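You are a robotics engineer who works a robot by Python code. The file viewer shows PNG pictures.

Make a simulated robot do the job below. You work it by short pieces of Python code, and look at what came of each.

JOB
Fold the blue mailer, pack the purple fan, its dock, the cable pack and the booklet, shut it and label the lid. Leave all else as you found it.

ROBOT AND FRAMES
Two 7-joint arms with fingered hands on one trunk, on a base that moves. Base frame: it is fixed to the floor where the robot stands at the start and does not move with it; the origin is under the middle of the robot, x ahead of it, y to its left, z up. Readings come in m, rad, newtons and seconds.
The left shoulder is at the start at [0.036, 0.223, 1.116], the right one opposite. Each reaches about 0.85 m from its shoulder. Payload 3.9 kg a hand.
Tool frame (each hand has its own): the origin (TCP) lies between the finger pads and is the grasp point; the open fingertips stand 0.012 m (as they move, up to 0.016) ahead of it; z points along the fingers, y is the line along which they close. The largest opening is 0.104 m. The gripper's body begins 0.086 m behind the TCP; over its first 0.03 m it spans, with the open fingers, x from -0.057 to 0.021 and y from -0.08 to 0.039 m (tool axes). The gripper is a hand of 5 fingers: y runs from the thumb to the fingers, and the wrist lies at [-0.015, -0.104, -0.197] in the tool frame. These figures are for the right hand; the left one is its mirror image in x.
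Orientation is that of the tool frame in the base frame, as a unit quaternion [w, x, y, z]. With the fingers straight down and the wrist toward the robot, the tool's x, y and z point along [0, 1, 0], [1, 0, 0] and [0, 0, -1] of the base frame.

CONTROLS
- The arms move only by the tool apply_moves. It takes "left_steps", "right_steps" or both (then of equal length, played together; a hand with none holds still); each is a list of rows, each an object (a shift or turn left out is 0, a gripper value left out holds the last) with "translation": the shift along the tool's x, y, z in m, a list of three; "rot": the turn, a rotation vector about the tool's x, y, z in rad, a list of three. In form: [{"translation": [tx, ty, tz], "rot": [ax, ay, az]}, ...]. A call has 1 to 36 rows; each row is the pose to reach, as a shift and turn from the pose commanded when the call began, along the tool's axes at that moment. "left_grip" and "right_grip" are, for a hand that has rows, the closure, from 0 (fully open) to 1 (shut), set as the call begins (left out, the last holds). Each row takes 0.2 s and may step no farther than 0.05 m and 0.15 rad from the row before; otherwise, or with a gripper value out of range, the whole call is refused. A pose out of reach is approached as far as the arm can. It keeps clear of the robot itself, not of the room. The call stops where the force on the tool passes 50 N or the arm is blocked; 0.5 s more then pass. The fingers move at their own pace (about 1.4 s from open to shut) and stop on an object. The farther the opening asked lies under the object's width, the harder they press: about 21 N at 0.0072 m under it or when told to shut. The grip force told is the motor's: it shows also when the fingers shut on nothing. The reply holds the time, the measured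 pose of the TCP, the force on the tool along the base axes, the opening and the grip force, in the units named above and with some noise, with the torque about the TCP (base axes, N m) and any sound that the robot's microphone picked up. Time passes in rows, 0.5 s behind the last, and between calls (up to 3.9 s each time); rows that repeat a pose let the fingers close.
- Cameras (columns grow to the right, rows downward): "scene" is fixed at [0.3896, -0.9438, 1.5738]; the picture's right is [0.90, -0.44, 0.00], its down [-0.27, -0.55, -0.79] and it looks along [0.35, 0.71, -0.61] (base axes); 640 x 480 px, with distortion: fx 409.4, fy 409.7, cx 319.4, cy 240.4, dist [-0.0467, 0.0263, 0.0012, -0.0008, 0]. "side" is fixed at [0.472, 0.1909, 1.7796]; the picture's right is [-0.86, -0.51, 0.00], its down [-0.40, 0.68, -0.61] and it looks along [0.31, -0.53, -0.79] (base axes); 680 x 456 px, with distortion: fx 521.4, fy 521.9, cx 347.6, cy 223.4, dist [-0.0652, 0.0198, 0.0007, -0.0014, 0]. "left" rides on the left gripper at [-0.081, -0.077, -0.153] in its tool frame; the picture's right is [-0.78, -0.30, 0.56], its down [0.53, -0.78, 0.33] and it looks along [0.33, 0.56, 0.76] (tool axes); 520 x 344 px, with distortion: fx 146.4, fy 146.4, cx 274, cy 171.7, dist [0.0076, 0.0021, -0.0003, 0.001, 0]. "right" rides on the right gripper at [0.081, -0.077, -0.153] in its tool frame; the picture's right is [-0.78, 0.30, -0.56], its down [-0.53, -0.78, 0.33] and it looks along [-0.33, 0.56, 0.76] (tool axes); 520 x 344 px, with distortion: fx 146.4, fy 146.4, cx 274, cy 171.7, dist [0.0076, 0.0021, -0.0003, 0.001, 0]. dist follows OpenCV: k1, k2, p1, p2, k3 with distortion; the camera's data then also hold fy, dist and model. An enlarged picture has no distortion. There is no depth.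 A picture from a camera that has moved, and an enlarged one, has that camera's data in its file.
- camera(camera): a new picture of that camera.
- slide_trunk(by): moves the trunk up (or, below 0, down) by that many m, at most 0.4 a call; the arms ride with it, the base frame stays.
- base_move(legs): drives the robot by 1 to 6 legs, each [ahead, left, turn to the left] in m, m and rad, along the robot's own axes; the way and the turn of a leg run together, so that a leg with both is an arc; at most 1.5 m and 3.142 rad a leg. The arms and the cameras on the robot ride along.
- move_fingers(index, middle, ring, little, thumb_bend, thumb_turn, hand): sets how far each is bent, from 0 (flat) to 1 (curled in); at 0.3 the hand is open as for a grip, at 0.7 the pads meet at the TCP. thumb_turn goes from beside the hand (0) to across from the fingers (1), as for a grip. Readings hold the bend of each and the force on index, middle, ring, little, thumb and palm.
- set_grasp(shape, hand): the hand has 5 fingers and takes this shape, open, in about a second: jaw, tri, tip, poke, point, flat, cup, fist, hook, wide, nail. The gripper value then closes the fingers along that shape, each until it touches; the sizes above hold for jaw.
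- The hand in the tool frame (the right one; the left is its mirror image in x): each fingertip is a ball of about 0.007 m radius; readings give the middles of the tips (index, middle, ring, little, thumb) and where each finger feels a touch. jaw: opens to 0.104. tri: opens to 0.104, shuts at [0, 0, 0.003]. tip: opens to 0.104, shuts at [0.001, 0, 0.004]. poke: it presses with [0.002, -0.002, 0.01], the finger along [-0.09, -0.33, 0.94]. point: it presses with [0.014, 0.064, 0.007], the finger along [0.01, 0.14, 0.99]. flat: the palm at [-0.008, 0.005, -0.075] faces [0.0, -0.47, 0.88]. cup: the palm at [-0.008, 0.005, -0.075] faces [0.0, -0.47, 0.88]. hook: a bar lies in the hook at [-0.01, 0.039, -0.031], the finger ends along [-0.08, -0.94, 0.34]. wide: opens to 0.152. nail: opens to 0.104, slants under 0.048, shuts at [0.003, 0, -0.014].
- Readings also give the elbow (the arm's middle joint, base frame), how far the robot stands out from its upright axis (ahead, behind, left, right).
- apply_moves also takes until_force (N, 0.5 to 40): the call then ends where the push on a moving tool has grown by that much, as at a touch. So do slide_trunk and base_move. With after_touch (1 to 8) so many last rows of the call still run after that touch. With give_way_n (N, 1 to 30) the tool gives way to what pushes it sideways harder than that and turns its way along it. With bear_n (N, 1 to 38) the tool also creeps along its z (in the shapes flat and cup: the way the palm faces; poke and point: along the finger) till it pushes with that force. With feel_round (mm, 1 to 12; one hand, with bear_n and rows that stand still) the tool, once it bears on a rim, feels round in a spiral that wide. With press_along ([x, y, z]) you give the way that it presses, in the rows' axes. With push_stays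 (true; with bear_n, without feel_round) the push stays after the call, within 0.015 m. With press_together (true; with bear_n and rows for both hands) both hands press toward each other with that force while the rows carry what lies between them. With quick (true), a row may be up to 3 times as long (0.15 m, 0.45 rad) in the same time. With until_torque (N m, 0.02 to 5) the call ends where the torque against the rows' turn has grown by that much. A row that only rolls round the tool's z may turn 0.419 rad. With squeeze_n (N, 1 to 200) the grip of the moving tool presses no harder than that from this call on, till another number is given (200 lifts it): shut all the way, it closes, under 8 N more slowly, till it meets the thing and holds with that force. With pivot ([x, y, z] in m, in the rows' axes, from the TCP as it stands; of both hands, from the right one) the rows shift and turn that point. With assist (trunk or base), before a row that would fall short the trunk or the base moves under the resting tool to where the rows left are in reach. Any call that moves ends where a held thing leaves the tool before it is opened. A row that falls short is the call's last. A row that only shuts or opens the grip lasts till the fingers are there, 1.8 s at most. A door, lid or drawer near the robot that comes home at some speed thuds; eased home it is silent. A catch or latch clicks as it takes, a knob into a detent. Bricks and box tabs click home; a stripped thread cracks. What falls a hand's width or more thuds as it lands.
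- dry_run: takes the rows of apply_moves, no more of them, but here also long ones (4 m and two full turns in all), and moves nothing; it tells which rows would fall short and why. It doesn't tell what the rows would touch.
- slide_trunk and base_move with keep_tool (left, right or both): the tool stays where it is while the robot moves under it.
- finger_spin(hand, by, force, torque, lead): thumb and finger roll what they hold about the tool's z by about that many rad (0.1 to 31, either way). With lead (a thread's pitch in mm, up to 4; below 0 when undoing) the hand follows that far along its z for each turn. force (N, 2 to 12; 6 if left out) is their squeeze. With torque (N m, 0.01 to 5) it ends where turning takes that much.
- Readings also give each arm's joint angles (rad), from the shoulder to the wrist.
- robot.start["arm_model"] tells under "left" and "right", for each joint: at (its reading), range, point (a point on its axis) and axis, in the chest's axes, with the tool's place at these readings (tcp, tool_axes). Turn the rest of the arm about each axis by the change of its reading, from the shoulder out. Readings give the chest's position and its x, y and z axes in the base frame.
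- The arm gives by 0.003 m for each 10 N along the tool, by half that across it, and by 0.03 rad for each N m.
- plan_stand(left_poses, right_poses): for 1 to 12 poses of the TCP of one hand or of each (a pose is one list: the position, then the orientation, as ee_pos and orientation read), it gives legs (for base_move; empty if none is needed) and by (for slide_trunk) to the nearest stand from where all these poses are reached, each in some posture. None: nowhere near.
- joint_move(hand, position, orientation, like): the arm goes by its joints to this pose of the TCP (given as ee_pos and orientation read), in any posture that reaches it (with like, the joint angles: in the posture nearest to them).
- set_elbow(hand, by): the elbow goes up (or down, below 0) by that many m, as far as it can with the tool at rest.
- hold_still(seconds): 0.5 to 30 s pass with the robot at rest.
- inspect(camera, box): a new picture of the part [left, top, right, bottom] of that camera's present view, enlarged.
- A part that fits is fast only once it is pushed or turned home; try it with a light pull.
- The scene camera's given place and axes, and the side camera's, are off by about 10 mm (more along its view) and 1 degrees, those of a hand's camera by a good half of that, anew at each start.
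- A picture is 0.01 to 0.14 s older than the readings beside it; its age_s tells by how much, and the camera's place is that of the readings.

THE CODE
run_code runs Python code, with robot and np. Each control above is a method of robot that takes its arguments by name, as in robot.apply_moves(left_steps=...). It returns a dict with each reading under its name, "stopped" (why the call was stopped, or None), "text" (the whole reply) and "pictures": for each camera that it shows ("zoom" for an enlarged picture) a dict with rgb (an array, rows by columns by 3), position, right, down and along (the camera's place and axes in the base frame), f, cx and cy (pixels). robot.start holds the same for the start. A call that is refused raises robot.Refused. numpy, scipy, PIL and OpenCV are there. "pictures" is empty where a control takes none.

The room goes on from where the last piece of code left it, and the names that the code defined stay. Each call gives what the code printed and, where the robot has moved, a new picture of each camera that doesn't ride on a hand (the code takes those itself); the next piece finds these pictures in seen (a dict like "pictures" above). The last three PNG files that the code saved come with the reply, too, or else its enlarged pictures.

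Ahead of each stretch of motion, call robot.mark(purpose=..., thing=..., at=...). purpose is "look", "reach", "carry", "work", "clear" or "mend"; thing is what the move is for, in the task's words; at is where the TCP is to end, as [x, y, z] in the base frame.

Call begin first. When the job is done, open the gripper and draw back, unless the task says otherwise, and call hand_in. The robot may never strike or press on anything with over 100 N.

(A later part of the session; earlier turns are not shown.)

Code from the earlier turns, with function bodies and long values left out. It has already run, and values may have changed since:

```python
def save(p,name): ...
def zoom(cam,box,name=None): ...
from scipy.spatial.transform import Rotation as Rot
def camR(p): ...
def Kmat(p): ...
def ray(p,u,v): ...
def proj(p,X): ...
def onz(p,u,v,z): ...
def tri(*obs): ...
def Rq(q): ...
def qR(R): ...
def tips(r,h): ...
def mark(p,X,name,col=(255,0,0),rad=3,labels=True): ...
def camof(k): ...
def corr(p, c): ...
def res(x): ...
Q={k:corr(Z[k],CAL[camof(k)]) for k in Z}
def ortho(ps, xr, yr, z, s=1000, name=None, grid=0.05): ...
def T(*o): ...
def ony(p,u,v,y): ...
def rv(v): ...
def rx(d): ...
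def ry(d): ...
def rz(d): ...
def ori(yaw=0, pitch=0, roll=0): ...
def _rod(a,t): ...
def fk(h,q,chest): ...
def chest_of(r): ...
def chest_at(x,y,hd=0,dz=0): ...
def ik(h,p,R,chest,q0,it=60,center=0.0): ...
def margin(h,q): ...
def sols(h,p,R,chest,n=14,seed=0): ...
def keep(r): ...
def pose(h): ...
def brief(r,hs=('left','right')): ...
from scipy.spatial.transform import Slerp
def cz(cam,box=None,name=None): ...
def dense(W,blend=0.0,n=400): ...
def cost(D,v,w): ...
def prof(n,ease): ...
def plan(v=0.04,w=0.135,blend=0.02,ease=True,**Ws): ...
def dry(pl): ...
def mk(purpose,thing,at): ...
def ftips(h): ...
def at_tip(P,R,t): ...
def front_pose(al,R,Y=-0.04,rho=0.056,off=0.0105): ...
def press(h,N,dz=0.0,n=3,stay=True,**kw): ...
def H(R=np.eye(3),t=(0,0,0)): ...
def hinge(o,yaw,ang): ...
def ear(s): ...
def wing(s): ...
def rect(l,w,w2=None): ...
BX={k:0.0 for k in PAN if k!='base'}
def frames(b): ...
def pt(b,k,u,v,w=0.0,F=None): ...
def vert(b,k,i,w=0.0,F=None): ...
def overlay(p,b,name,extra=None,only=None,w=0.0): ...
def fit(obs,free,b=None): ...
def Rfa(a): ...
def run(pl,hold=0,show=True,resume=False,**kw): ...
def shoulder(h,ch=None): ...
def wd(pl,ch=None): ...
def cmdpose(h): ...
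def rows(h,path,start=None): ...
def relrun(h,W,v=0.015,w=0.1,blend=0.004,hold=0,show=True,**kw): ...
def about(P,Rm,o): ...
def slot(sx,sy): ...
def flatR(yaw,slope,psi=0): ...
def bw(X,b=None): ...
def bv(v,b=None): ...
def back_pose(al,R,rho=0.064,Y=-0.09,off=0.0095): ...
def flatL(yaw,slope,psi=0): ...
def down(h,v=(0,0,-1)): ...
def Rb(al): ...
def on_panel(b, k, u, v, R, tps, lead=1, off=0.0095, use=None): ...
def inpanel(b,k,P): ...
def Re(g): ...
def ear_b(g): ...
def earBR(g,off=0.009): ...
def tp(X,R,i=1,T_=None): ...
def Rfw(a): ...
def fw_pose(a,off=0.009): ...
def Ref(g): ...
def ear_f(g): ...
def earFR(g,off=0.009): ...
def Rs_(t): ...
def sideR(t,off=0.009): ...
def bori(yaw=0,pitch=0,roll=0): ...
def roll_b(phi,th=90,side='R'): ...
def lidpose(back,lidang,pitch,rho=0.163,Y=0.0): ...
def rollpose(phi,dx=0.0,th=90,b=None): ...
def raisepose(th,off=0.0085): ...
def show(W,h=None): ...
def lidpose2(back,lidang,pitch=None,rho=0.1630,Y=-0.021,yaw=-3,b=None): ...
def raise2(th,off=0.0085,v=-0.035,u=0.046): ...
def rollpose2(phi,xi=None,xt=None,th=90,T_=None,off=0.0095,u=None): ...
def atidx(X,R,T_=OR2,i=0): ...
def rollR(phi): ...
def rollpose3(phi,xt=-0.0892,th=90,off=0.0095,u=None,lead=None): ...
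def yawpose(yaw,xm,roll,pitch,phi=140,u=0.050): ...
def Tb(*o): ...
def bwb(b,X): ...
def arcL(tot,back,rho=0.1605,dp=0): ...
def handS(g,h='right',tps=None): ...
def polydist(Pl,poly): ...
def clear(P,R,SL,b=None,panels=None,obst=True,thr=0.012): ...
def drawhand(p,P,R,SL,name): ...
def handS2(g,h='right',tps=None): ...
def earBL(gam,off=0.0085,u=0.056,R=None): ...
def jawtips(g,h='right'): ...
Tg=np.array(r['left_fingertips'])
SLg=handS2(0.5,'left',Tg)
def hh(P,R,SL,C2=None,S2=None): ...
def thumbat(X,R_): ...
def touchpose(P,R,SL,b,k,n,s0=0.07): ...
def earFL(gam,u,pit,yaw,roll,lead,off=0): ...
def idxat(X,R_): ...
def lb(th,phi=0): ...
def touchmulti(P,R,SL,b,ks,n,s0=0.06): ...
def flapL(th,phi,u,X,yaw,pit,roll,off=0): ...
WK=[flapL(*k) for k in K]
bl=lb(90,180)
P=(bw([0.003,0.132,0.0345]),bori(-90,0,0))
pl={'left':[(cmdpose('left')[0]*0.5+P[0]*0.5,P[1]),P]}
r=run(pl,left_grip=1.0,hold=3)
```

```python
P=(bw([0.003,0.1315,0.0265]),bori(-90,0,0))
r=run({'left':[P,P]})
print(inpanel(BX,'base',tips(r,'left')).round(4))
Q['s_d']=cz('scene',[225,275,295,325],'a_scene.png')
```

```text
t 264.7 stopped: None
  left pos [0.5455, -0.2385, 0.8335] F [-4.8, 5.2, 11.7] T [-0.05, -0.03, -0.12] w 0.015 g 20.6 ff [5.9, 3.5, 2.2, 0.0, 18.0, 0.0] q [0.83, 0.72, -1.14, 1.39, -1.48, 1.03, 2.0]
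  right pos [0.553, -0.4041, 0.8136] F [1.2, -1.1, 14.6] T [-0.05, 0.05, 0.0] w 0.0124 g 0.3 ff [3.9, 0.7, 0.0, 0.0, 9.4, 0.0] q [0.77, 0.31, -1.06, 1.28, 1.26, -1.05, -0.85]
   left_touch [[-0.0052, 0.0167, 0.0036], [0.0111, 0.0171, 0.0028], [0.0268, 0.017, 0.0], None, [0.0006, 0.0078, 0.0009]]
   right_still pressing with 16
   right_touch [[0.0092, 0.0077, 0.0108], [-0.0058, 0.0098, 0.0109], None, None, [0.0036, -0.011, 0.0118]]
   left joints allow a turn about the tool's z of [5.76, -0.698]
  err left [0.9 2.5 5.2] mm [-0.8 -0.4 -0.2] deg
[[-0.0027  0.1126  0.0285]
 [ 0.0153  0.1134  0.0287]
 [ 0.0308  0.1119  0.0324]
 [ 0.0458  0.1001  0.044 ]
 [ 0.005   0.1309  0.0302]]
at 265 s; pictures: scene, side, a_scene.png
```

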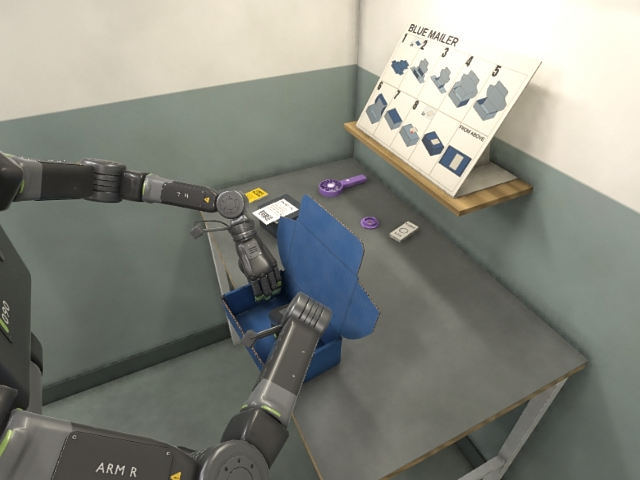

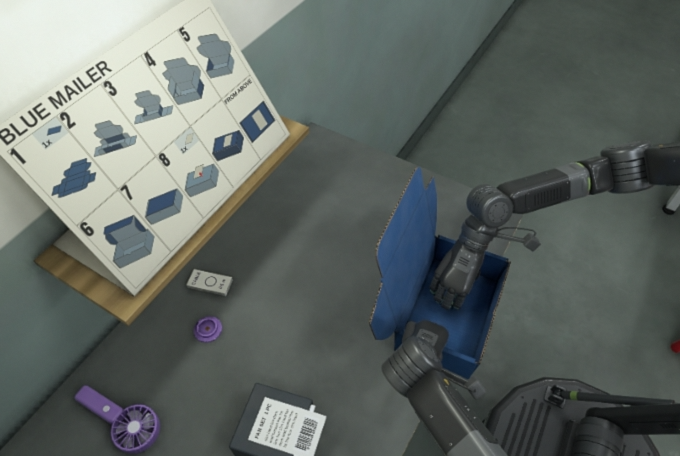

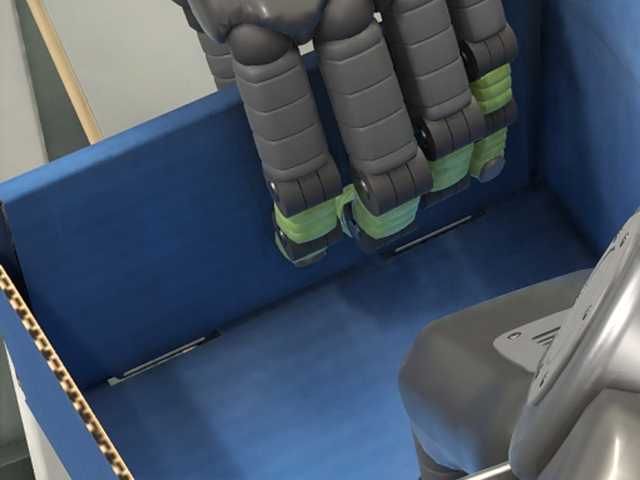

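```python
pL,RL=pose('left')
g=0.45;Tg45=jawtips(g,'left')
Rp=bori(-90,12,0)
Ptop=(bw([0.014,0.1182,0.0955])-Rp@Tg45[1],Rp)
W=[(pL+bv([0,-0.003,0.004]),RL),(pL+bv([0,-0.002,0.05]),bori(-90,4,0)),(Ptop[0]+bv([0,-0.008,0.006]),Rp),Ptop]
pl=plan(left=W,v=0.02,w=0.08,blend=0.004);pl['left']=[(pL+bv([0,-0.003,0]),RL)]+pl['left']
for P,R_ in pl['left']: print(inpanel(BX,'base',P+Tg45@R_.T)[[1,4]].round(3).tolist(),clear(P,R_,handS2(g,'left'),bl,thr=0.005))
mk('work','blue mailer',Ptop[0])
r=run(pl,left_grip=g,resume=True)
print(inpanel(BX,'base',tips(r,'left')).round(4))
Q['l_c']=cz('left',[190,110,340,230],'a_left.png');Q['s_d']=cz('scene',[205,255,305,330],'a_scene.png');Q['d_e']=cz('side',[400,310,500,390],'a_side.png')
```

```text
[[0.015, 0.095, 0.028], [0.004, 0.167, 0.028]] []
[[0.015, 0.095, 0.036], [0.004, 0.168, 0.036]] []
[[0.015, 0.096, 0.054], [0.004, 0.168, 0.052]] []
[[0.015, 0.096, 0.074], [0.004, 0.168, 0.071]] []
[[0.015, 0.103, 0.09], [0.004, 0.174, 0.082]] []
[[0.014, 0.111, 0.1], [0.003, 0.182, 0.087]] []
[[0.014, 0.118, 0.096], [0.003, 0.189, 0.082]] []
t 267.6 stopped: None
  left pos [0.5379, -0.2188, 0.8943] F [0.0, -0.6, 0.3] T [-0.02, -0.01, 0.05] w 0.0573 g 0.1 ff [0.0, 0.1, 0.0, 0.0, 0.0, 0.0] q [0.8, 0.85, -1.0, 1.47, -1.24, 1.09, 1.88]
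  right pos [0.5532, -0.404, 0.8136] F [-1.3, -0.2, 16.0] T [-0.06, 0.09, 0.01] w 0.0124 g 0.6 ff [4.3, 1.2, 0.0, 0.1, 10.7, 0.0] q [0.77, 0.31, -1.06, 1.28, 1.27, -1.05, -0.85]
   right_still pressing with 16
   right_touch [[0.0104, 0.009, 0.0116], [-0.0071, 0.0104, 0.0107], None, None, [0.0035, -0.012, 0.0112]]
   left joints allow a turn about the tool's z of [5.585, -0.698]
  err left [-4.2 -0.1 -0.2] mm [ 0.4  0.1 -0.2] deg
[[-0.0078  0.1175  0.0956]
 [ 0.0105  0.1186  0.0957]
 [ 0.0264  0.1185  0.0997]
 [ 0.0398  0.1232  0.1093]
 [-0.0013  0.1899  0.0823]]
at 268 s; pictures: scene, side, a_left.png, a_scene.png, a_side.png
```

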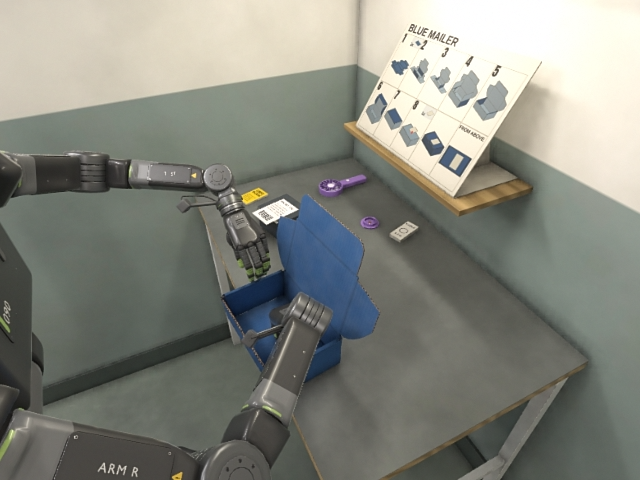

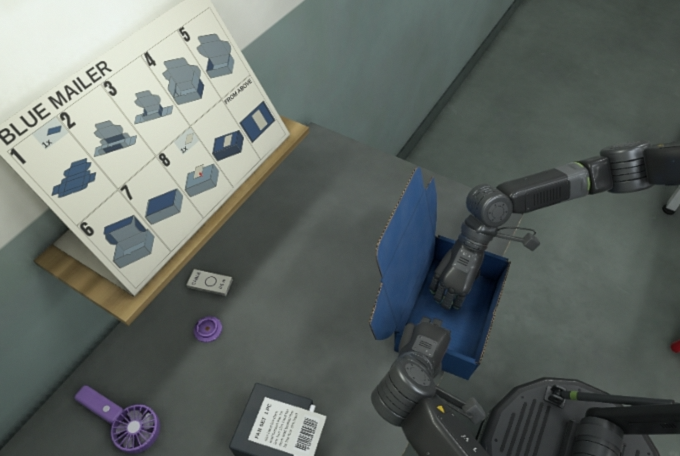

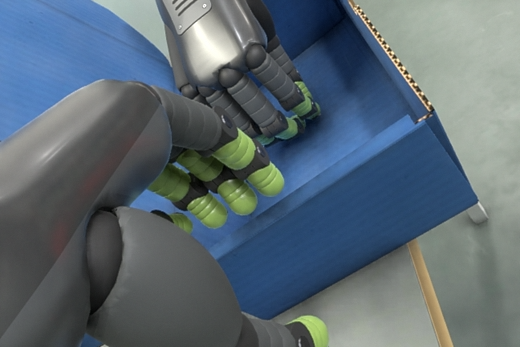

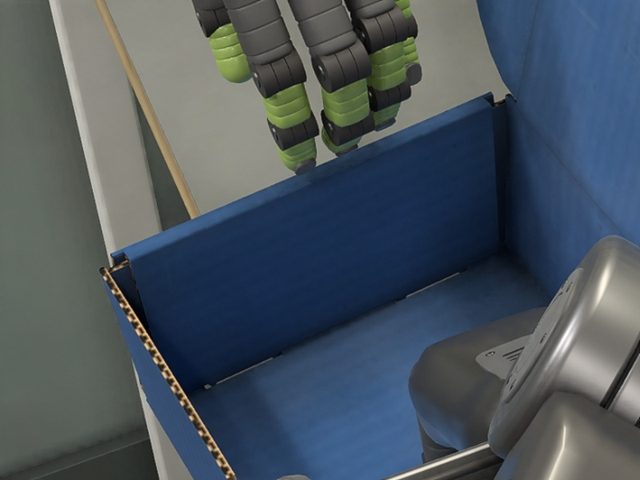

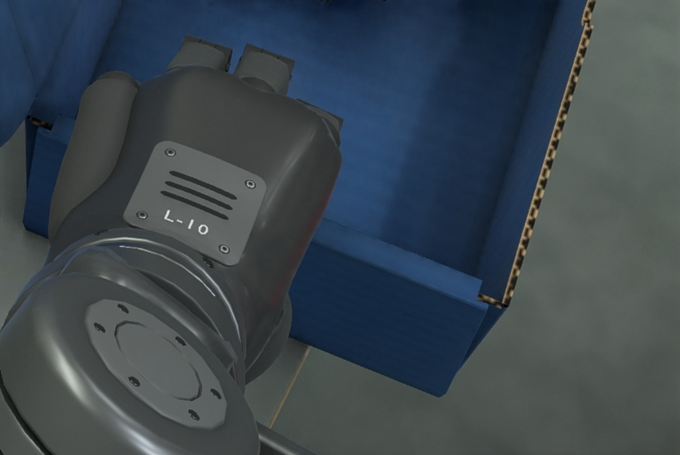

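```python
print('strip inner front',Tb(('l_c',405,116),('d_e',481,279)),Tb(('s_d',129,259),('d_e',481,279)),Tb(('l_c',405,116),('s_d',129,259)))
print('outer corner',Tb(('l_c',427,122),('d_e',486,306),('s_d',112,254)))
print('index tip',Tb(('l_c',268,181),('s_d',296,155)),inpanel(BX,'base',tips(r,'left'))[0].round(4))
```

```text
strip inner front [-0.074   0.1236  0.088 ] [-0.0746  0.1202  0.0809] [-0.0746  0.1184  0.0828]
outer corner [-0.0791  0.1271  0.08  ]
index tip [-0.0069  0.1191  0.0983] [-0.0078  0.1175  0.0956]
at 268 s; pictures: none, as the robot has not moved
```

```python
pL,RL=pose('left')
r=relrun('left',[(pL+bv([0.002,0.0005,-0.005]),RL)],v=0.006,hold=5,bear_n=24,press_along=down('left'))
print(inpanel(BX,'base',tips(r,'left')).round(4))
Q['s_d']=cz('scene',[205,255,305,330],'a_scene.png')
```

```text
t 269.3 stopped: None
  left pos [0.5396, -0.2196, 0.8838] F [-2.5, 1.9, 23.1] T [-0.83, -0.27, -0.08] w 0.0569 g 0.1 ff [0.1, 22.4, 0.0, 0.0, 0.0, 0.0] q [0.77, 0.83, -0.98, 1.42, -1.21, 1.08, 1.8]
  right pos [0.5521, -0.4047, 0.8136] F [2.0, 0.0, 15.4] T [-0.05, 0.06, -0.03] w 0.0124 g 0.6 ff [5.2, 0.9, 0.0, 0.0, 9.5, 0.1] q [0.77, 0.31, -1.06, 1.28, 1.27, -1.05, -0.85]
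   left_mean force [-2.05, 1.42, 16.97]
   left_touch [None, [0.0075, 0.0338, 0.0107], None, None, None]
   right_mean force [1.18, 0.17, 15.13]
   right_still pressing with 16
   right_touch [[0.0089, 0.009, 0.0112], [-0.0057, 0.0096, 0.0105], None, None, [0.0029, -0.0114, 0.0104]]
   left joints allow a turn about the tool's z of [5.934, -0.698]
   heard click, click
[[-0.0061  0.1181  0.0857]
 [ 0.0104  0.1172  0.0873]
 [ 0.0279  0.1178  0.0909]
 [ 0.0405  0.122   0.1003]
 [ 0.0004  0.1886  0.0706]]
at 269 s; pictures: scene, side, a_scene.png
```

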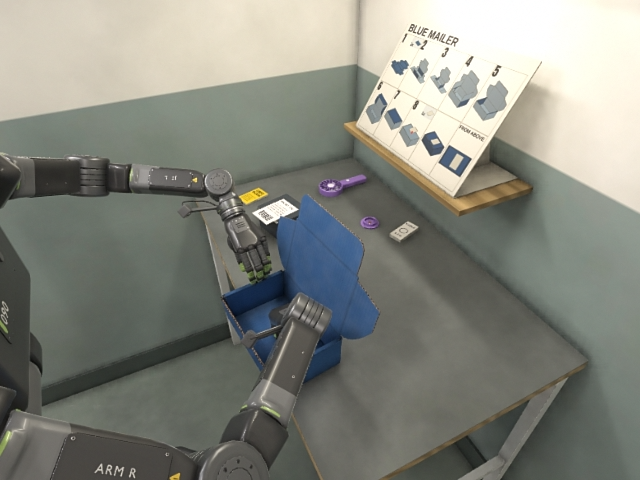

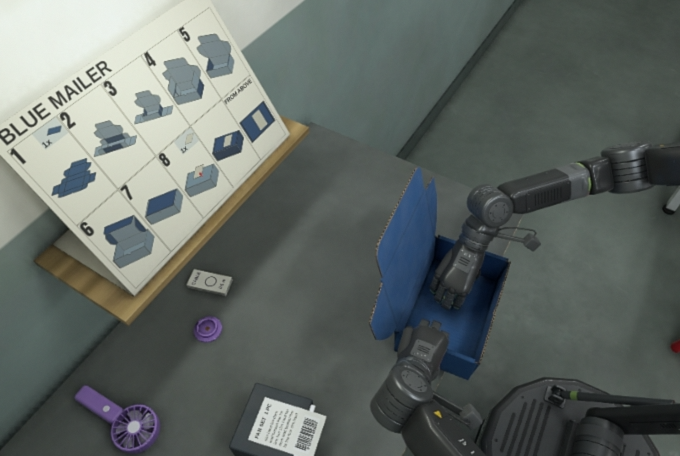

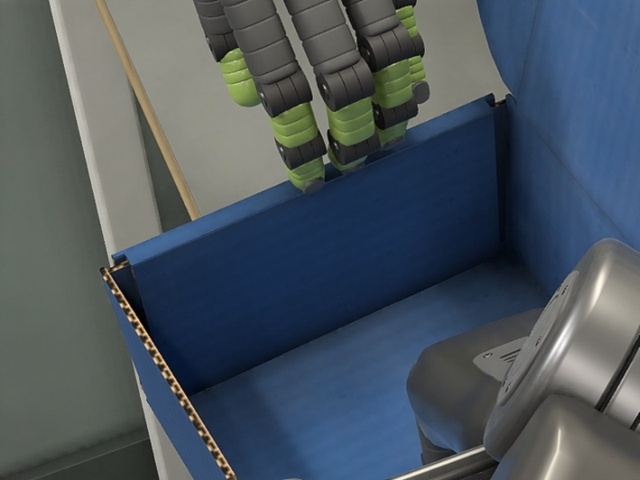

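```python
BX.update(oL=90,sL=90,iL=90,eFL=90,eBL=90,front=85.5,back=85.2)
Q['s_c']=cz('scene',[170,175,410,400]);Q['d_c']=cz('side',[330,150,590,400])
overlay(Q['s_c'],BX,'a_scene.png');overlay(Q['d_c'],BX,'a_side.png')
def keypose(tau,st,u,beta=25,Yt=0.094,b=None,offi=0.0088,offt=0.0098):
    b=dict(b or BX,tuck=tau);F=frames(b)
    A=pt(b,'lid',st,Yt,offt,F);Bp=pt(b,'tuck',u,Yt,-offi,F)
    ey=bv([0,1,0]);d=Bp-A;L=np.linalg.norm(d);e=d/L
    t0=Tg[0]-Tg[4];sep=np.linalg.norm(t0);be=np.arccos(np.clip(L/sep,0,1)) if beta is None else np.radians(beta)
    yv=e*np.cos(be)-ey*np.sin(be);zv=-ey*np.cos(be)-e*np.sin(be);xv=np.cross(yv,zv)
    R=np.c_[xv,yv,zv]@rz(-np.degrees(np.arctan2(-t0[0],t0[1])))
    return (A-R@Tg[4],R),L
for tau,st,u in ((0,0.138,0.047),(25,0.138,0.049),(50,0.136,0.053),(75,0.131,0.057),(100,0.120,0.060)):
    (P,R_),L=keypose(tau,st,u,None)
    print(tau,round(L,4),inpanel(dict(BX,tuck=tau),'tuck',P+Tg@R_.T)[0].round(3),inpanel(BX,'lid',P+Tg@R_.T)[4].round(3),(rz(-BX['yaw'])@R_[:,2]).round(2),clear(P,R_,SLg,dict(BX,tuck=tau)),hh(P,R_,SLg))
Wk=[keypose(tau,st,u,None)[0] for tau,st,u in ((0,0.138,0.047),(25,0.138,0.049),(50,0.136,0.053),(75,0.131,0.057),(100,0.120,0.060))]
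pL,RL=pose('left')
pl=plan(left=[(pL+[0,0.02,0.05],RL),(Wk[0][0]+bv([0,0.07,0.03]),Wk[0][1])]+Wk);dry(pl);wd(pl)
```

```text
0 0.0619 [ 0.047  0.065 -0.009] [0.138 0.094 0.01 ] [-0.23 -0.91 -0.34] [('lid', 'thumb', -2), ('wL', 'thumb', -2), ('tuck', 'f0', 0)] ('thumb', 'palm', 150)
25 0.0602 [ 0.049  0.062 -0.009] [0.138 0.094 0.01 ] [-0.1  -0.89 -0.45] [('lid', 'thumb', 0), ('wL', 'thumb', 1), ('tuck', 'f0', 0)] ('thumb', 'palm', 150)
50 0.0603 [ 0.053  0.062 -0.009] [0.136 0.094 0.01 ] [ 0.07 -0.89 -0.45] [('lid', 'thumb', 0), ('wL', 'thumb', 3), ('tuck', 'f0', 0)] ('thumb', 'palm', 149)
75 0.0603 [ 0.057  0.062 -0.009] [0.131 0.094 0.01 ] [ 0.23 -0.89 -0.4 ] [('lid', 'thumb', 0), ('wL', 'thumb', 5), ('tuck', 'f0', 0)] ('thumb', 'palm', 145)
100 0.0581 [ 0.06   0.058 -0.009] [0.12  0.094 0.01 ] [ 0.37 -0.86 -0.36] [('lid', 'thumb', 0), ('wL', 'thumb', 6), ('tuck', 'f0', 0)] ('f0', 'palm', 132)
22 rows: every row is in reach
left fingertips at the last pose, as now bent (base frame): [[0.616, -0.306, 1.034], [0.627, -0.304, 1.045], [0.638, -0.299, 1.057], [0.645, -0.289, 1.069], [0.654, -0.263, 0.99]]
left wrist dist [0.5  0.5  0.52 0.54 0.56 0.58 0.59 0.6  0.61 0.62 0.62 0.62 0.61 0.61 0.61 0.6  0.6  0.59 0.59 0.58 0.58 0.57]
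at 269 s; pictures: scene, side, a_scene.png, a_side.png
```

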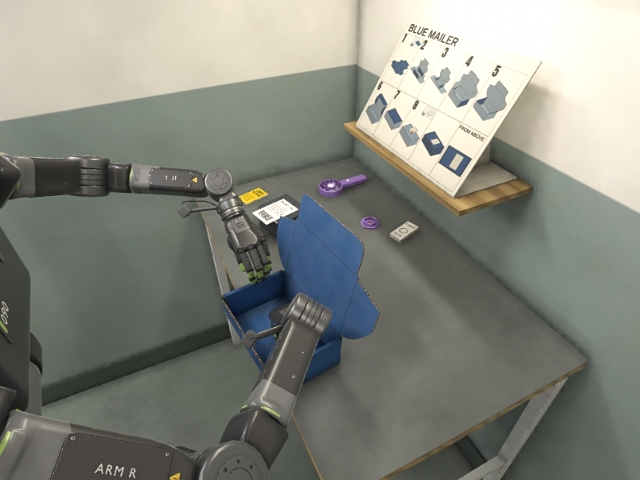

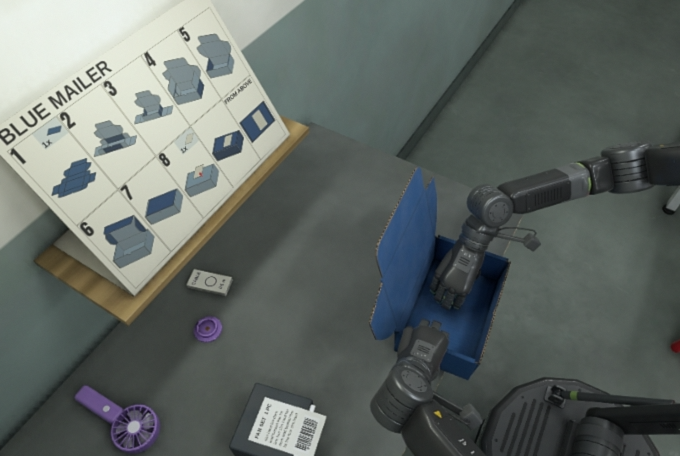

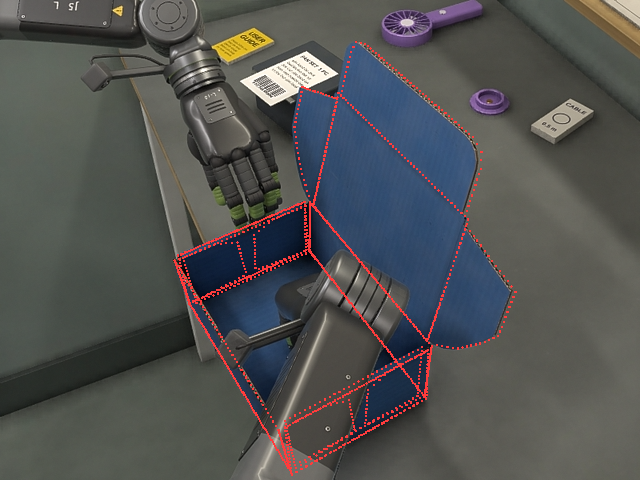

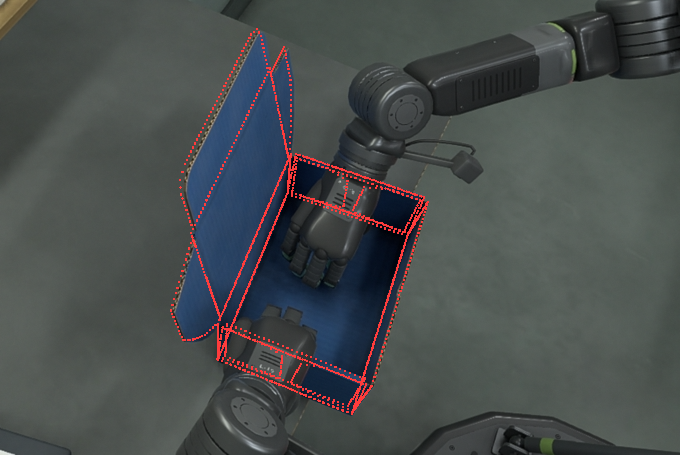

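```python
KS=((0,0.138,0.047),(25,0.138,0.049),(50,0.136,0.053),(78,0.130,0.057),(106,0.117,0.060))
Wk=[keypose(tau,st,u,None)[0] for tau,st,u in KS]
ey=bv([0,1,0]);P0,R0k=Wk[0];c0=P0+R0k@(Tg[0]+Tg[4])/2
def rot_about(P,R,axis,deg,c): M=rv(np.array(axis)*np.radians(deg));return (c+M@(P-c),M@R)
Pa,Ra_=rot_about(P0,R0k,ey,24,c0)
pL,RL=pose('left')
Wx=[(pL+bv([0,0.004,0.025]),RL),(pL+bv([0.02,0.035,0.085]),Slerp([0,1],Rot.from_matrix([RL,Ra_]))(0.4).as_matrix()),(Pa+bv([-0.02,0.095,0.005]),Ra_),(Pa+bv([0,0.055,0.003]),Ra_),(Pa,Ra_)]
pl=plan(left=Wx,v=0.03,w=0.13,blend=0.008)
for P,R_ in pl['left']: print(inpanel(BX,'lid',P+Tg@R_.T)[[0,4]].round(3).tolist(),clear(P,R_,SLg,BX))
dry(pl);wd(pl);dry(plan(left=Wx+Wk))
```

```text
[[-0.004, 0.122, 0.092], [-0.017, 0.188, 0.082]] [('oL', 'f0', 12), ('sL', 'f0', 12), ('iL', 'f0', 12)]
[[0.018, 0.129, 0.094], [0.002, 0.194, 0.086]] []
[[0.036, 0.136, 0.092], [0.014, 0.2, 0.087]] []
[[0.054, 0.144, 0.09], [0.026, 0.206, 0.089]] []
[[0.072, 0.152, 0.087], [0.038, 0.211, 0.091]] []
[[0.089, 0.158, 0.081], [0.052, 0.214, 0.09]] []
[[0.107, 0.158, 0.069], [0.065, 0.21, 0.082]] [('wL', 'f3', 5)]
[[0.124, 0.158, 0.055], [0.08, 0.206, 0.074]] [('wL', 'f3', -3)]
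[[0.14, 0.158, 0.042], [0.094, 0.202, 0.066]] [('wL', 'f3', 0)]
[[0.157, 0.159, 0.029], [0.11, 0.198, 0.059]] [('wL', 'f2', 5)]
[[0.172, 0.159, 0.016], [0.125, 0.194, 0.051]] []
[[0.188, 0.158, 0.001], [0.142, 0.187, 0.042]] []
[[0.192, 0.133, -0.013], [0.146, 0.161, 0.028]] []
[[0.192, 0.104, -0.019], [0.146, 0.133, 0.022]] [('tuck', 'f0', 11)]
[[0.191, 0.079, -0.02], [0.145, 0.107, 0.021]] [('lid', 'thumb', 10), ('wL', 'thumb', 10), ('tuck', 'thumb', 11)]
[[0.19, 0.065, -0.02], [0.144, 0.094, 0.021]] [('lid', 'thumb', 6), ('wL', 'thumb', 7), ('tuck', 'thumb', 8)]
16 rows: every row is in reach
left fingertips at the last pose, as now bent (base frame): [[0.706, -0.289, 1.051], [0.714, -0.287, 1.037], [0.722, -0.282, 1.023], [0.73, -0.271, 1.012], [0.647, -0.264, 1.017]]
left wrist dist [0.5  0.5  0.52 0.53 0.54 0.56 0.57 0.58 0.59 0.6  0.61 0.61 0.62 0.62 0.61 0.61]
28 rows: every row is in reach
left fingertips at the last pose, as now bent (base frame): [[0.615, -0.309, 1.027], [0.625, -0.307, 1.039], [0.636, -0.303, 1.052], [0.642, -0.292, 1.065], [0.653, -0.263, 0.987]]
at 269 s; pictures: scene, side
```

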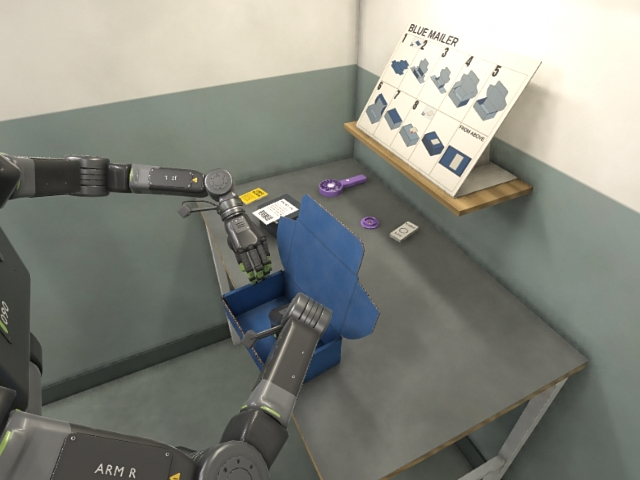

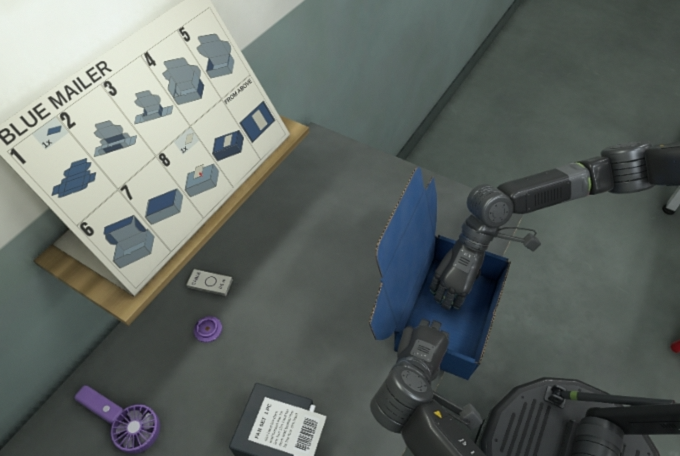

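```python
Sl=Slerp([0,1],Rot.from_matrix([RL,Ra_]))
Wx=[(pL+bv([0,0.004,0.025]),RL),(pL+bv([0.005,0.035,0.135]),Sl(0.55).as_matrix()),(Pa+bv([-0.03,0.10,0.018]),Ra_),(Pa+bv([0.002,0.06,0.006]),Ra_),(Pa,Ra_)]
pl=plan(left=Wx,v=0.032,w=0.135,blend=0.008)
cl=[clear(P,R_,SLg,BX,thr=0.008) for P,R_ in pl['left']];print(cl)
dry(pl)
if all(c[2]>=4 for row in cl for c in row):
    mk('reach','blue mailer',Pa)
    r=run(pl,left_grip=0.5,resume=True)
    Q['s_c']=cz('scene',[230,140,410,300]);Q['d_c']=cz('side',[300,220,480,400]);Q['l_c']=cz('left',[160,80,420,280])
    overlay(Q['s_c'],BX,'a_scene.png',extra=tips(r,'left'));overlay(Q['d_c'],BX,'a_side.png',extra=tips(r,'left'));overlay(Q['l_c'],BX,'a_left.png',extra=tips(r,'left'))
    print(inpanel(BX,'lid',tips(r,'left')).round(4))
```

```text
[[], [], [], [], [], [], [], [], [], [], [], [], [], [], [], [('lid', 'thumb', 6), ('wL', 'thumb', 7), ('tuck', 'thumb', 8)]]
16 rows: every row is in reach
left fingertips at the last pose, as now bent (base frame): [[0.706, -0.289, 1.051], [0.714, -0.287, 1.037], [0.722, -0.282, 1.023], [0.73, -0.271, 1.012], [0.647, -0.264, 1.017]]
t 273.4 stopped: None
  left pos [0.6809, -0.2727, 1.0319] F [-0.3, -0.2, -0.3] T [-0.01, 0.01, -0.01] w 0.0506 g 0.1 ff [0.0, 0.0, 0.0, 0.1, 0.1, 0.0] q [0.98, 0.43, -0.85, 0.58, -0.52, 1.28, 2.42]
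  right pos [0.5526, -0.4048, 0.8136] F [-1.0, 0.0, 15.3] T [-0.07, 0.11, 0.03] w 0.0124 g 0.2 ff [4.8, 1.4, 0.1, 0.0, 9.9, 0.0] q [0.77, 0.31, -1.06, 1.29, 1.27, -1.05, -0.85]
   right_still pressing with 16
   right_touch [[0.0096, 0.0087, 0.0105], [-0.007, 0.0103, 0.0111], None, None, [0.0041, -0.0118, 0.0107]]
   left joints allow a turn about the tool's z of [0.175, -0.524]
  err left [ 2.4  2.2 -7.3] mm [ 0.3  0.9 -0.1] deg
[[ 0.1838  0.067  -0.0244]
 [ 0.1712  0.0674 -0.0363]
 [ 0.161   0.0713 -0.0488]
 [ 0.1548  0.0822 -0.0645]
 [ 0.1395  0.0954  0.0164]]
at 273 s; pictures: scene, side, a_scene.png, a_side.png, a_left.png
```

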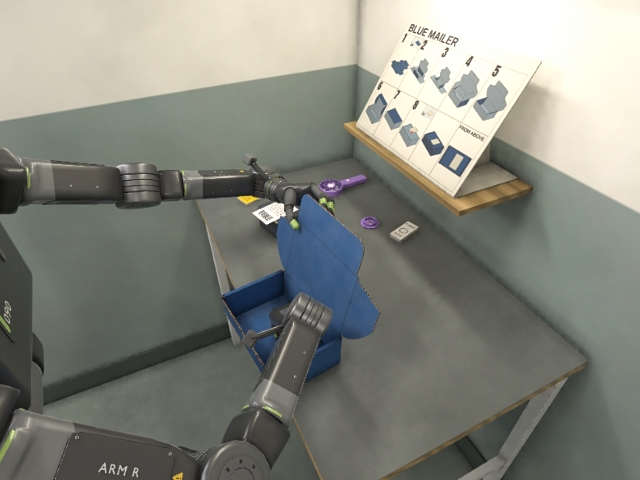

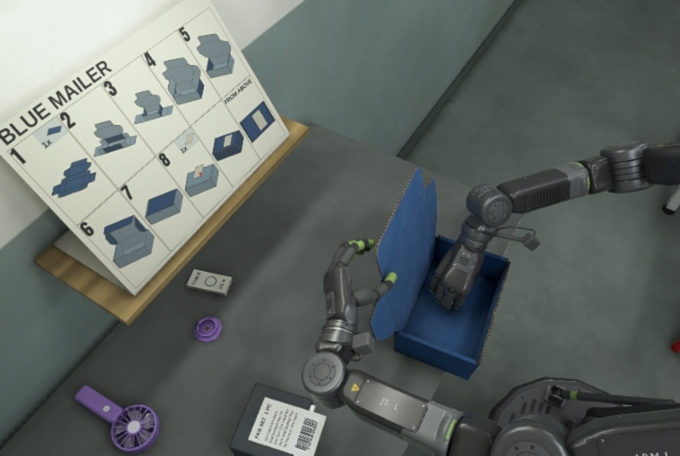

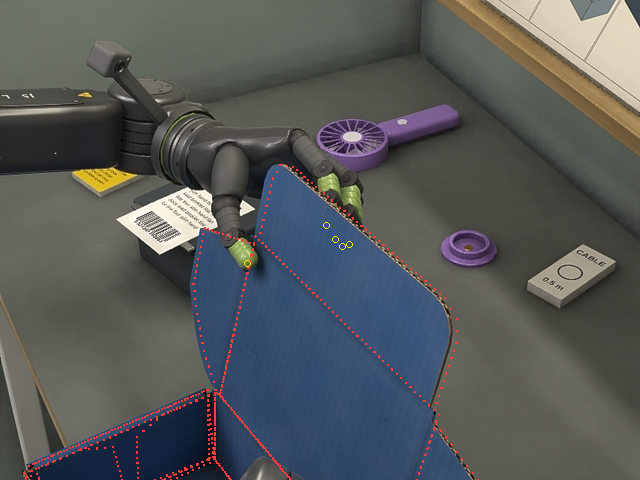

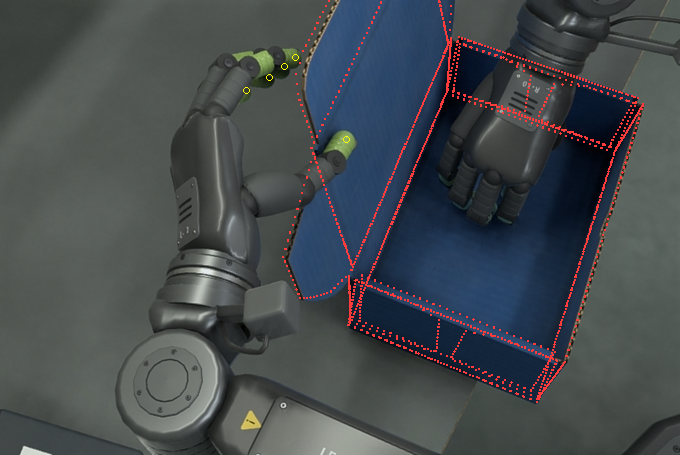

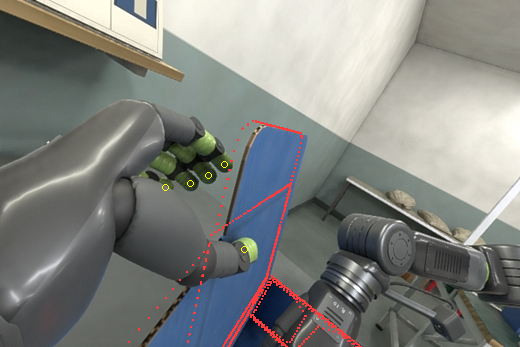

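```python
BX['lid']=-9.8
Wk=[keypose(tau,st,u,None)[0] for tau,st,u in KS]
pl=plan(left=Wk,v=0.014,w=0.11,blend=0.004);dry(pl)
mk('work','blue mailer',Wk[-1][0])
r=run(pl)
bl=dict(BX,tuck=100)
Q['s_c']=cz('scene',[230,140,410,300]);Q['d_c']=cz('side',[300,150,520,400]);Q['l_c']=cz('left',[160,80,420,280])
overlay(Q['s_c'],bl,'a_scene.png',extra=tips(r,'left'));overlay(Q['d_c'],bl,'a_side.png',extra=tips(r,'left'));overlay(Q['l_c'],bl,'a_left.png',extra=tips(r,'left'))
print(inpanel(BX,'lid',tips(r,'left')).round(4))
```

```text
19 rows: every row is in reach
left fingertips at the last pose, as now bent (base frame): [[0.61, -0.311, 1.032], [0.622, -0.308, 1.044], [0.631, -0.304, 1.057], [0.635, -0.294, 1.074], [0.647, -0.268, 0.996]]
t 277.7 stopped: None
  left pos [0.6277, -0.2856, 1.0205] F [-0.9, 0.4, 4.9] T [-0.06, 0.06, 0.05] w 0.0535 g 0.0 ff [3.0, 0.1, 0.0, 0.0, 2.2, 0.0] q [0.7, 0.55, -0.58, 1.13, -0.73, 1.31, 0.77]
  right pos [0.5534, -0.4035, 0.8133] F [0.4, 0.5, 15.5] T [-0.06, 0.06, 0.0] w 0.0124 g 1.0 ff [5.5, 1.0, 0.0, 0.0, 9.1, 0.1] q [0.77, 0.31, -1.06, 1.28, 1.27, -1.05, -0.85]
   left_touch [[-0.01, 0.0308, 0.0053], None, None, None, [0.0092, -0.0376, 0.0101]]
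   right_still pressing with 16
   right_touch [[0.0094, 0.0092, 0.0112], [-0.0054, 0.0097, 0.0112], None, None, [0.0044, -0.0103, 0.0107]]
   left joints allow a turn about the tool's z of [3.491, -4.712]
  err left [-2.7  0.3  3.2] mm [-0.4 -0.5  0. ] deg
[[0.1439 0.0558 0.0631]
 [0.1589 0.0563 0.0545]
 [0.174  0.0601 0.0488]
 [0.1915 0.0699 0.0488]
 [0.1214 0.0954 0.0115]]
at 278 s; pictures: scene, side, a_scene.png, a_side.png, a_left.png
```

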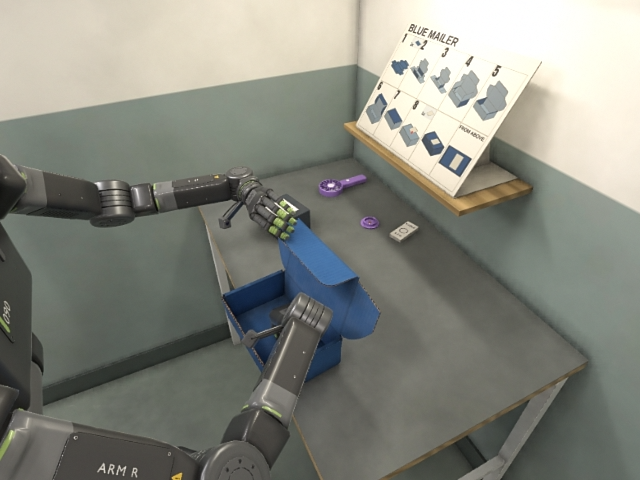

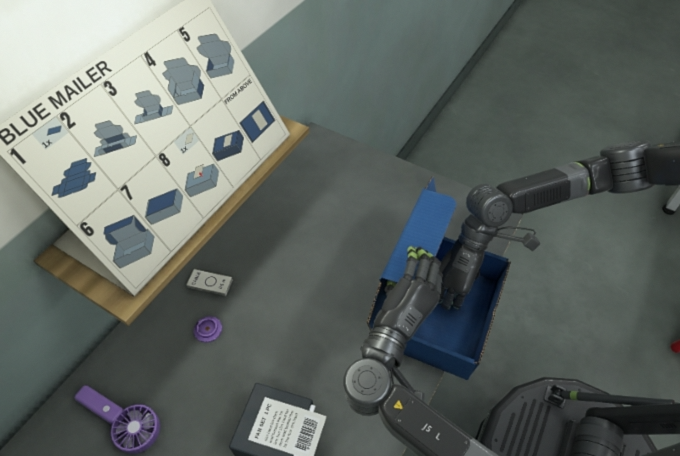

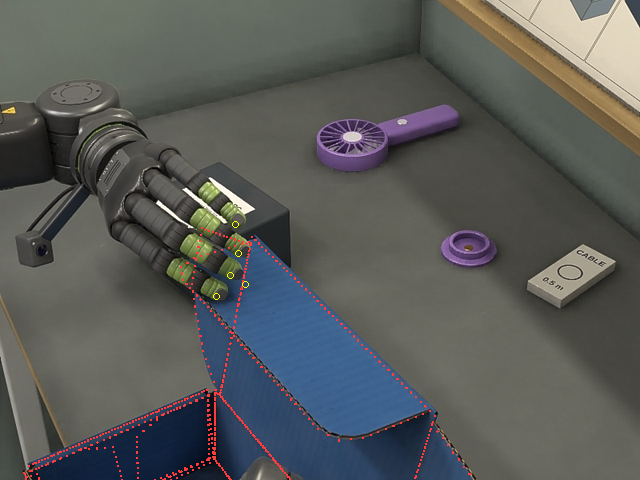

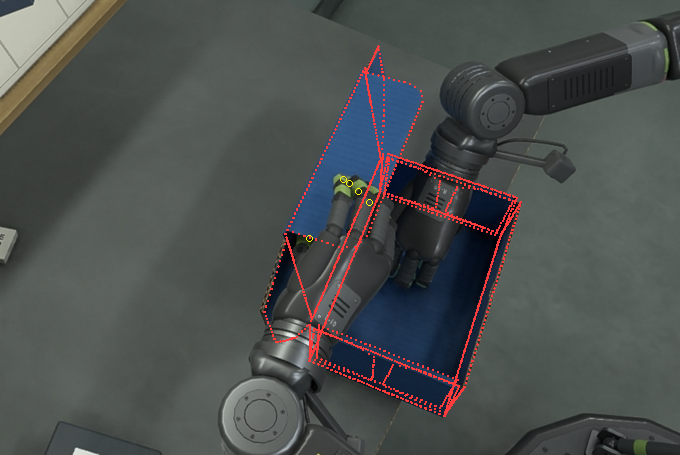

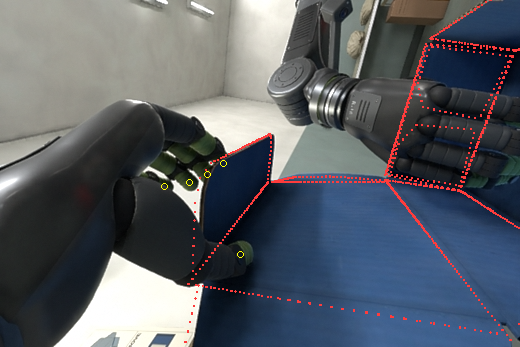

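```python
BX['tuck']=46
STh=(SLg[0][SLg[1]=='thumb'],SLg[1][SLg[1]=='thumb'])
Rw=keypose(50,0.136,0.053,None)[0][1]
def wingL(om,d=0.052,s=0.096,off=0.0,R_=None,b=None):
    R_=Rw if R_ is None else R_;bb=dict(b or BX,wL=om)
    P,_=on_panel(bb,'wL',d,-s,R_,Tg,lead=4,use=[4],off=0.0095);n=-frames(bb)['wL'][:3,2]
    P,_=touchpose(P,R_,STh,bb,'wL',n,s0=0.03);return (P+off*n,R_)
nl=frames(BX)['lid'][:3,2];sl=frames(BX)['lid'][:3,0]
k80=keypose(82,0.130,0.057,None)[0];k50=keypose(50,0.136,0.053,None)[0]
w0=wingL(0,off=0.010)
Wx=[(k80[0]+ey*0.012+nl*0.002,k80[1]),(k50[0]+ey*0.05+nl*0.006,Rw),(k50[0]+ey*0.108+nl*0.006-sl*0.012,Rw),(w0[0]+ey*0.04,Rw),w0]
pl=plan(left=Wx,v=0.022,w=0.11,blend=0.006)
for P,R_ in pl['left']: print(inpanel(BX,'lid',P+Tg@R_.T)[[0,4]].round(3).tolist(),clear(P,R_,SLg,BX))
OM=(3,20,40,60,80,98)
Ww=[wingL(o,b=dict(BX,lid=BX['lid']+5*np.cos(np.radians(o)))) for o in OM]
for o,(P,R_) in zip(OM,Ww): print(o,inpanel(BX,'lid',P+Tg@R_.T)[[0,4]].round(3).tolist(),clear(P,R_,SLg,dict(BX,wL=o,lid=BX['lid']+5*np.cos(np.radians(o)))),hh(P,R_,SLg))
p2=plan(left=Wx+Ww);dry(p2);wd(p2)
```

```text
[[0.149, 0.059, 0.062], [0.122, 0.097, 0.013]] [('lid', 'thumb', 3), ('wL', 'thumb', 9), ('tuck', 'f3', -9)]
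[[0.157, 0.064, 0.06], [0.125, 0.101, 0.012]] [('lid', 'thumb', 3), ('wL', 'thumb', 6), ('tuck', 'f2', -4)]
[[0.166, 0.071, 0.057], [0.13, 0.106, 0.012]] [('lid', 'thumb', 2), ('wL', 'thumb', 5), ('tuck', 'f2', -5)]
[[0.172, 0.08, 0.054], [0.131, 0.114, 0.012]] [('lid', 'thumb', 3), ('wL', 'thumb', 3), ('tuck', 'f1', -7)]
[[0.178, 0.089, 0.05], [0.132, 0.123, 0.013]] [('lid', 'thumb', 5), ('wL', 'thumb', 4), ('tuck', 'f1', -6)]
[[0.183, 0.098, 0.047], [0.133, 0.131, 0.014]] [('lid', 'thumb', 11), ('wL', 'thumb', 4), ('tuck', 'f0', -2)]
[[0.188, 0.107, 0.043], [0.135, 0.139, 0.015]] [('wL', 'thumb', 5), ('tuck', 'f0', -6)]
[[0.188, 0.124, 0.041], [0.133, 0.156, 0.016]] [('wL', 'thumb', 7), ('tuck', 'f0', 6)]
[[0.184, 0.144, 0.041], [0.129, 0.176, 0.016]] [('wL', 'thumb', 7)]
[[0.179, 0.164, 0.04], [0.125, 0.196, 0.015]] [('wL', 'thumb', 10)]
[[0.169, 0.172, 0.027], [0.114, 0.204, 0.002]] [('wL', 'thumb', 10)]
[[0.157, 0.174, 0.01], [0.102, 0.206, -0.015]] []
[[0.15, 0.162, 0.001], [0.096, 0.194, -0.024]] []
[[0.15, 0.145, 0.001], [0.096, 0.177, -0.024]] [('wL', 'f0', 8)]
[[0.15, 0.136, 0.001], [0.096, 0.168, -0.024]] [('lid', 'f0', 12), ('wL', 'f0', 5)]
3 [[0.151, 0.136, 0.024], [0.096, 0.168, -0.001]] [('wL', 'thumb', 0)] ('f0', 'palm', 187)
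20 [[0.149, 0.136, 0.042], [0.095, 0.168, 0.017]] [('wL', 'thumb', 0)] ('thumb', 'palm', 182)
40 [[0.149, 0.13, 0.057], [0.094, 0.161, 0.033]] [('wL', 'thumb', 0)] ('thumb', 'palm', 174)
60 [[0.149, 0.118, 0.069], [0.094, 0.15, 0.044]] [('wL', 'thumb', 0), ('tuck', 'f2', 9)] ('thumb', 'palm', 162)
80 [[0.15, 0.102, 0.076], [0.095, 0.134, 0.051]] [('wL', 'thumb', 0), ('tuck', 'f3', -1)] ('thumb', 'palm', 149)
98 [[0.151, 0.086, 0.077], [0.097, 0.118, 0.052]] [('wL', 'thumb', 0), ('tuck', 'f3', -6)] ('thumb', 'palm', 136)
12 rows: left hand would fall short: row 8 (row 8: the arm is stretched; short by 0.017 m and 0.0 rad; another posture of the arm reaches the last pose; with assist the robot looks for a place from which the rows are in reach)
left fingertips at the last pose, as now bent (base frame): [[0.595, -0.282, 1.045], [0.612, -0.279, 1.047], [0.627, -0.274, 1.051], [0.641, -0.262, 1.059], [0.604, -0.248, 0.986]]
left wrist dist [0.56 0.57 0.58 0.58 0.59 0.6  0.62 0.65 0.63 0.6  0.57 0.56]
at 278 s; pictures: scene, side
```

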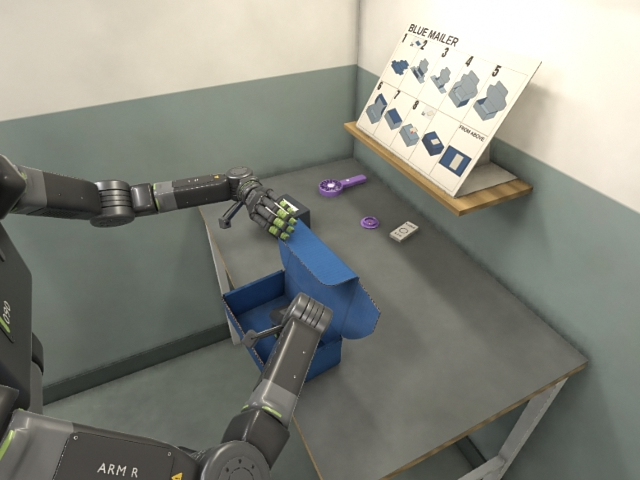

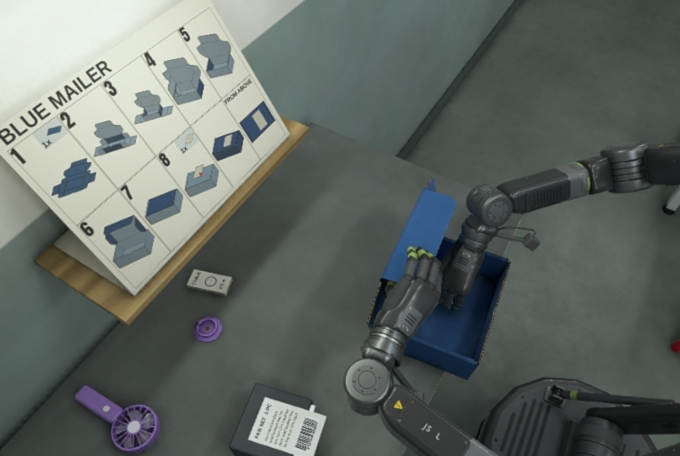

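```python
Rw0=rz(14)@keypose(55,0.135,0.054,None)[0][1];Rw1=keypose(88,0.126,0.058,None)[0][1]
SW=Slerp([0,98],Rot.from_matrix([Rw0,Rw1]))
w0=wingL(0,off=0.006,R_=Rw0,d=0.050)
Wx=[(k80[0]+ey*0.012+nl*0.002,k80[1]),(k50[0]+ey*0.05+nl*0.007,Rw),at_tip(pt(BX,'lid',0.124,0.200,0.018),Rw0,Tg[4]),(w0[0]+ey*0.034,Rw0),w0]
Ww=[wingL(o,d=0.050,R_=SW(o).as_matrix(),b=dict(BX,lid=BX['lid']+5*np.cos(np.radians(o)))) for o in OM]
pl=plan(left=Wx,v=0.022,w=0.11,blend=0.005)
for P,R_ in pl['left']: print(inpanel(BX,'lid',P+Tg@R_.T)[[0,4]].round(3).tolist(),clear(P,R_,SLg,BX))
for o,(P,R_) in zip(OM,Ww): print(o,inpanel(BX,'lid',P+Tg@R_.T)[[0,4]].round(3).tolist(),clear(P,R_,SLg,dict(BX,wL=o,lid=BX['lid']+5*np.cos(np.radians(o)))),hh(P,R_,SLg))
dry(pl);wd(pl)
```

```text
[[0.149, 0.059, 0.062], [0.122, 0.097, 0.013]] [('lid', 'thumb', 3), ('wL', 'thumb', 9), ('tuck', 'f3', -9)]
[[0.158, 0.065, 0.06], [0.126, 0.101, 0.012]] [('lid', 'thumb', 3), ('wL', 'thumb', 6), ('tuck', 'f2', -5)]
[[0.167, 0.072, 0.056], [0.13, 0.108, 0.012]] [('lid', 'thumb', 2), ('wL', 'thumb', 5), ('tuck', 'f2', -4)]
[[0.173, 0.082, 0.053], [0.131, 0.116, 0.013]] [('lid', 'thumb', 3), ('wL', 'thumb', 3), ('tuck', 'f1', -8)]
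[[0.179, 0.092, 0.05], [0.132, 0.125, 0.014]] [('lid', 'thumb', 8), ('wL', 'thumb', 4), ('tuck', 'f1', -5)]
[[0.185, 0.102, 0.046], [0.134, 0.134, 0.015]] [('wL', 'thumb', 6), ('tuck', 'f0', -4)]
[[0.19, 0.113, 0.042], [0.135, 0.145, 0.017]] [('wL', 'thumb', 7), ('tuck', 'f0', -4)]
[[0.186, 0.134, 0.041], [0.131, 0.167, 0.017]] [('wL', 'thumb', 8)]
[[0.181, 0.155, 0.04], [0.127, 0.188, 0.018]] [('wL', 'thumb', 10)]
[[0.172, 0.166, 0.029], [0.118, 0.2, 0.007]] [('wL', 'thumb', 7)]
[[0.161, 0.166, 0.01], [0.106, 0.2, -0.011]] [('wL', 'thumb', 10)]
[[0.151, 0.16, -0.006], [0.096, 0.194, -0.028]] []
[[0.151, 0.142, -0.006], [0.096, 0.175, -0.028]] [('wL', 'f0', 9)]
[[0.151, 0.132, -0.006], [0.096, 0.166, -0.028]] [('lid', 'f0', 9), ('wL', 'thumb', 5)]
3 [[0.152, 0.133, 0.014], [0.097, 0.166, -0.008]] [('lid', 'f0', 9), ('wL', 'thumb', 0)] ('f0', 'palm', 186)
20 [[0.147, 0.132, 0.042], [0.095, 0.166, 0.014]] [('wL', 'thumb', 0)] ('f0', 'palm', 180)
40 [[0.142, 0.125, 0.064], [0.094, 0.16, 0.031]] [('wL', 'thumb', 0)] ('f0', 'palm', 172)
60 [[0.138, 0.114, 0.081], [0.094, 0.149, 0.043]] [('wL', 'thumb', 0)] ('thumb', 'palm', 162)
80 [[0.134, 0.099, 0.092], [0.095, 0.134, 0.049]] [('wL', 'thumb', 0)] ('thumb', 'palm', 149)
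98 [[0.131, 0.084, 0.097], [0.097, 0.118, 0.05]] [('wL', 'thumb', 0)] ('thumb', 'palm', 137)
14 rows: every row is in reach
left fingertips at the last pose, as now bent (base frame): [[0.67, -0.227, 1.024], [0.685, -0.221, 1.026], [0.698, -0.212, 1.032], [0.708, -0.197, 1.041], [0.675, -0.191, 0.965]]
left wrist dist [0.56 0.56 0.57 0.58 0.58 0.59 0.6  0.58 0.57 0.58 0.6  0.61 0.61 0.6 ]
at 278 s; pictures: scene, side
```

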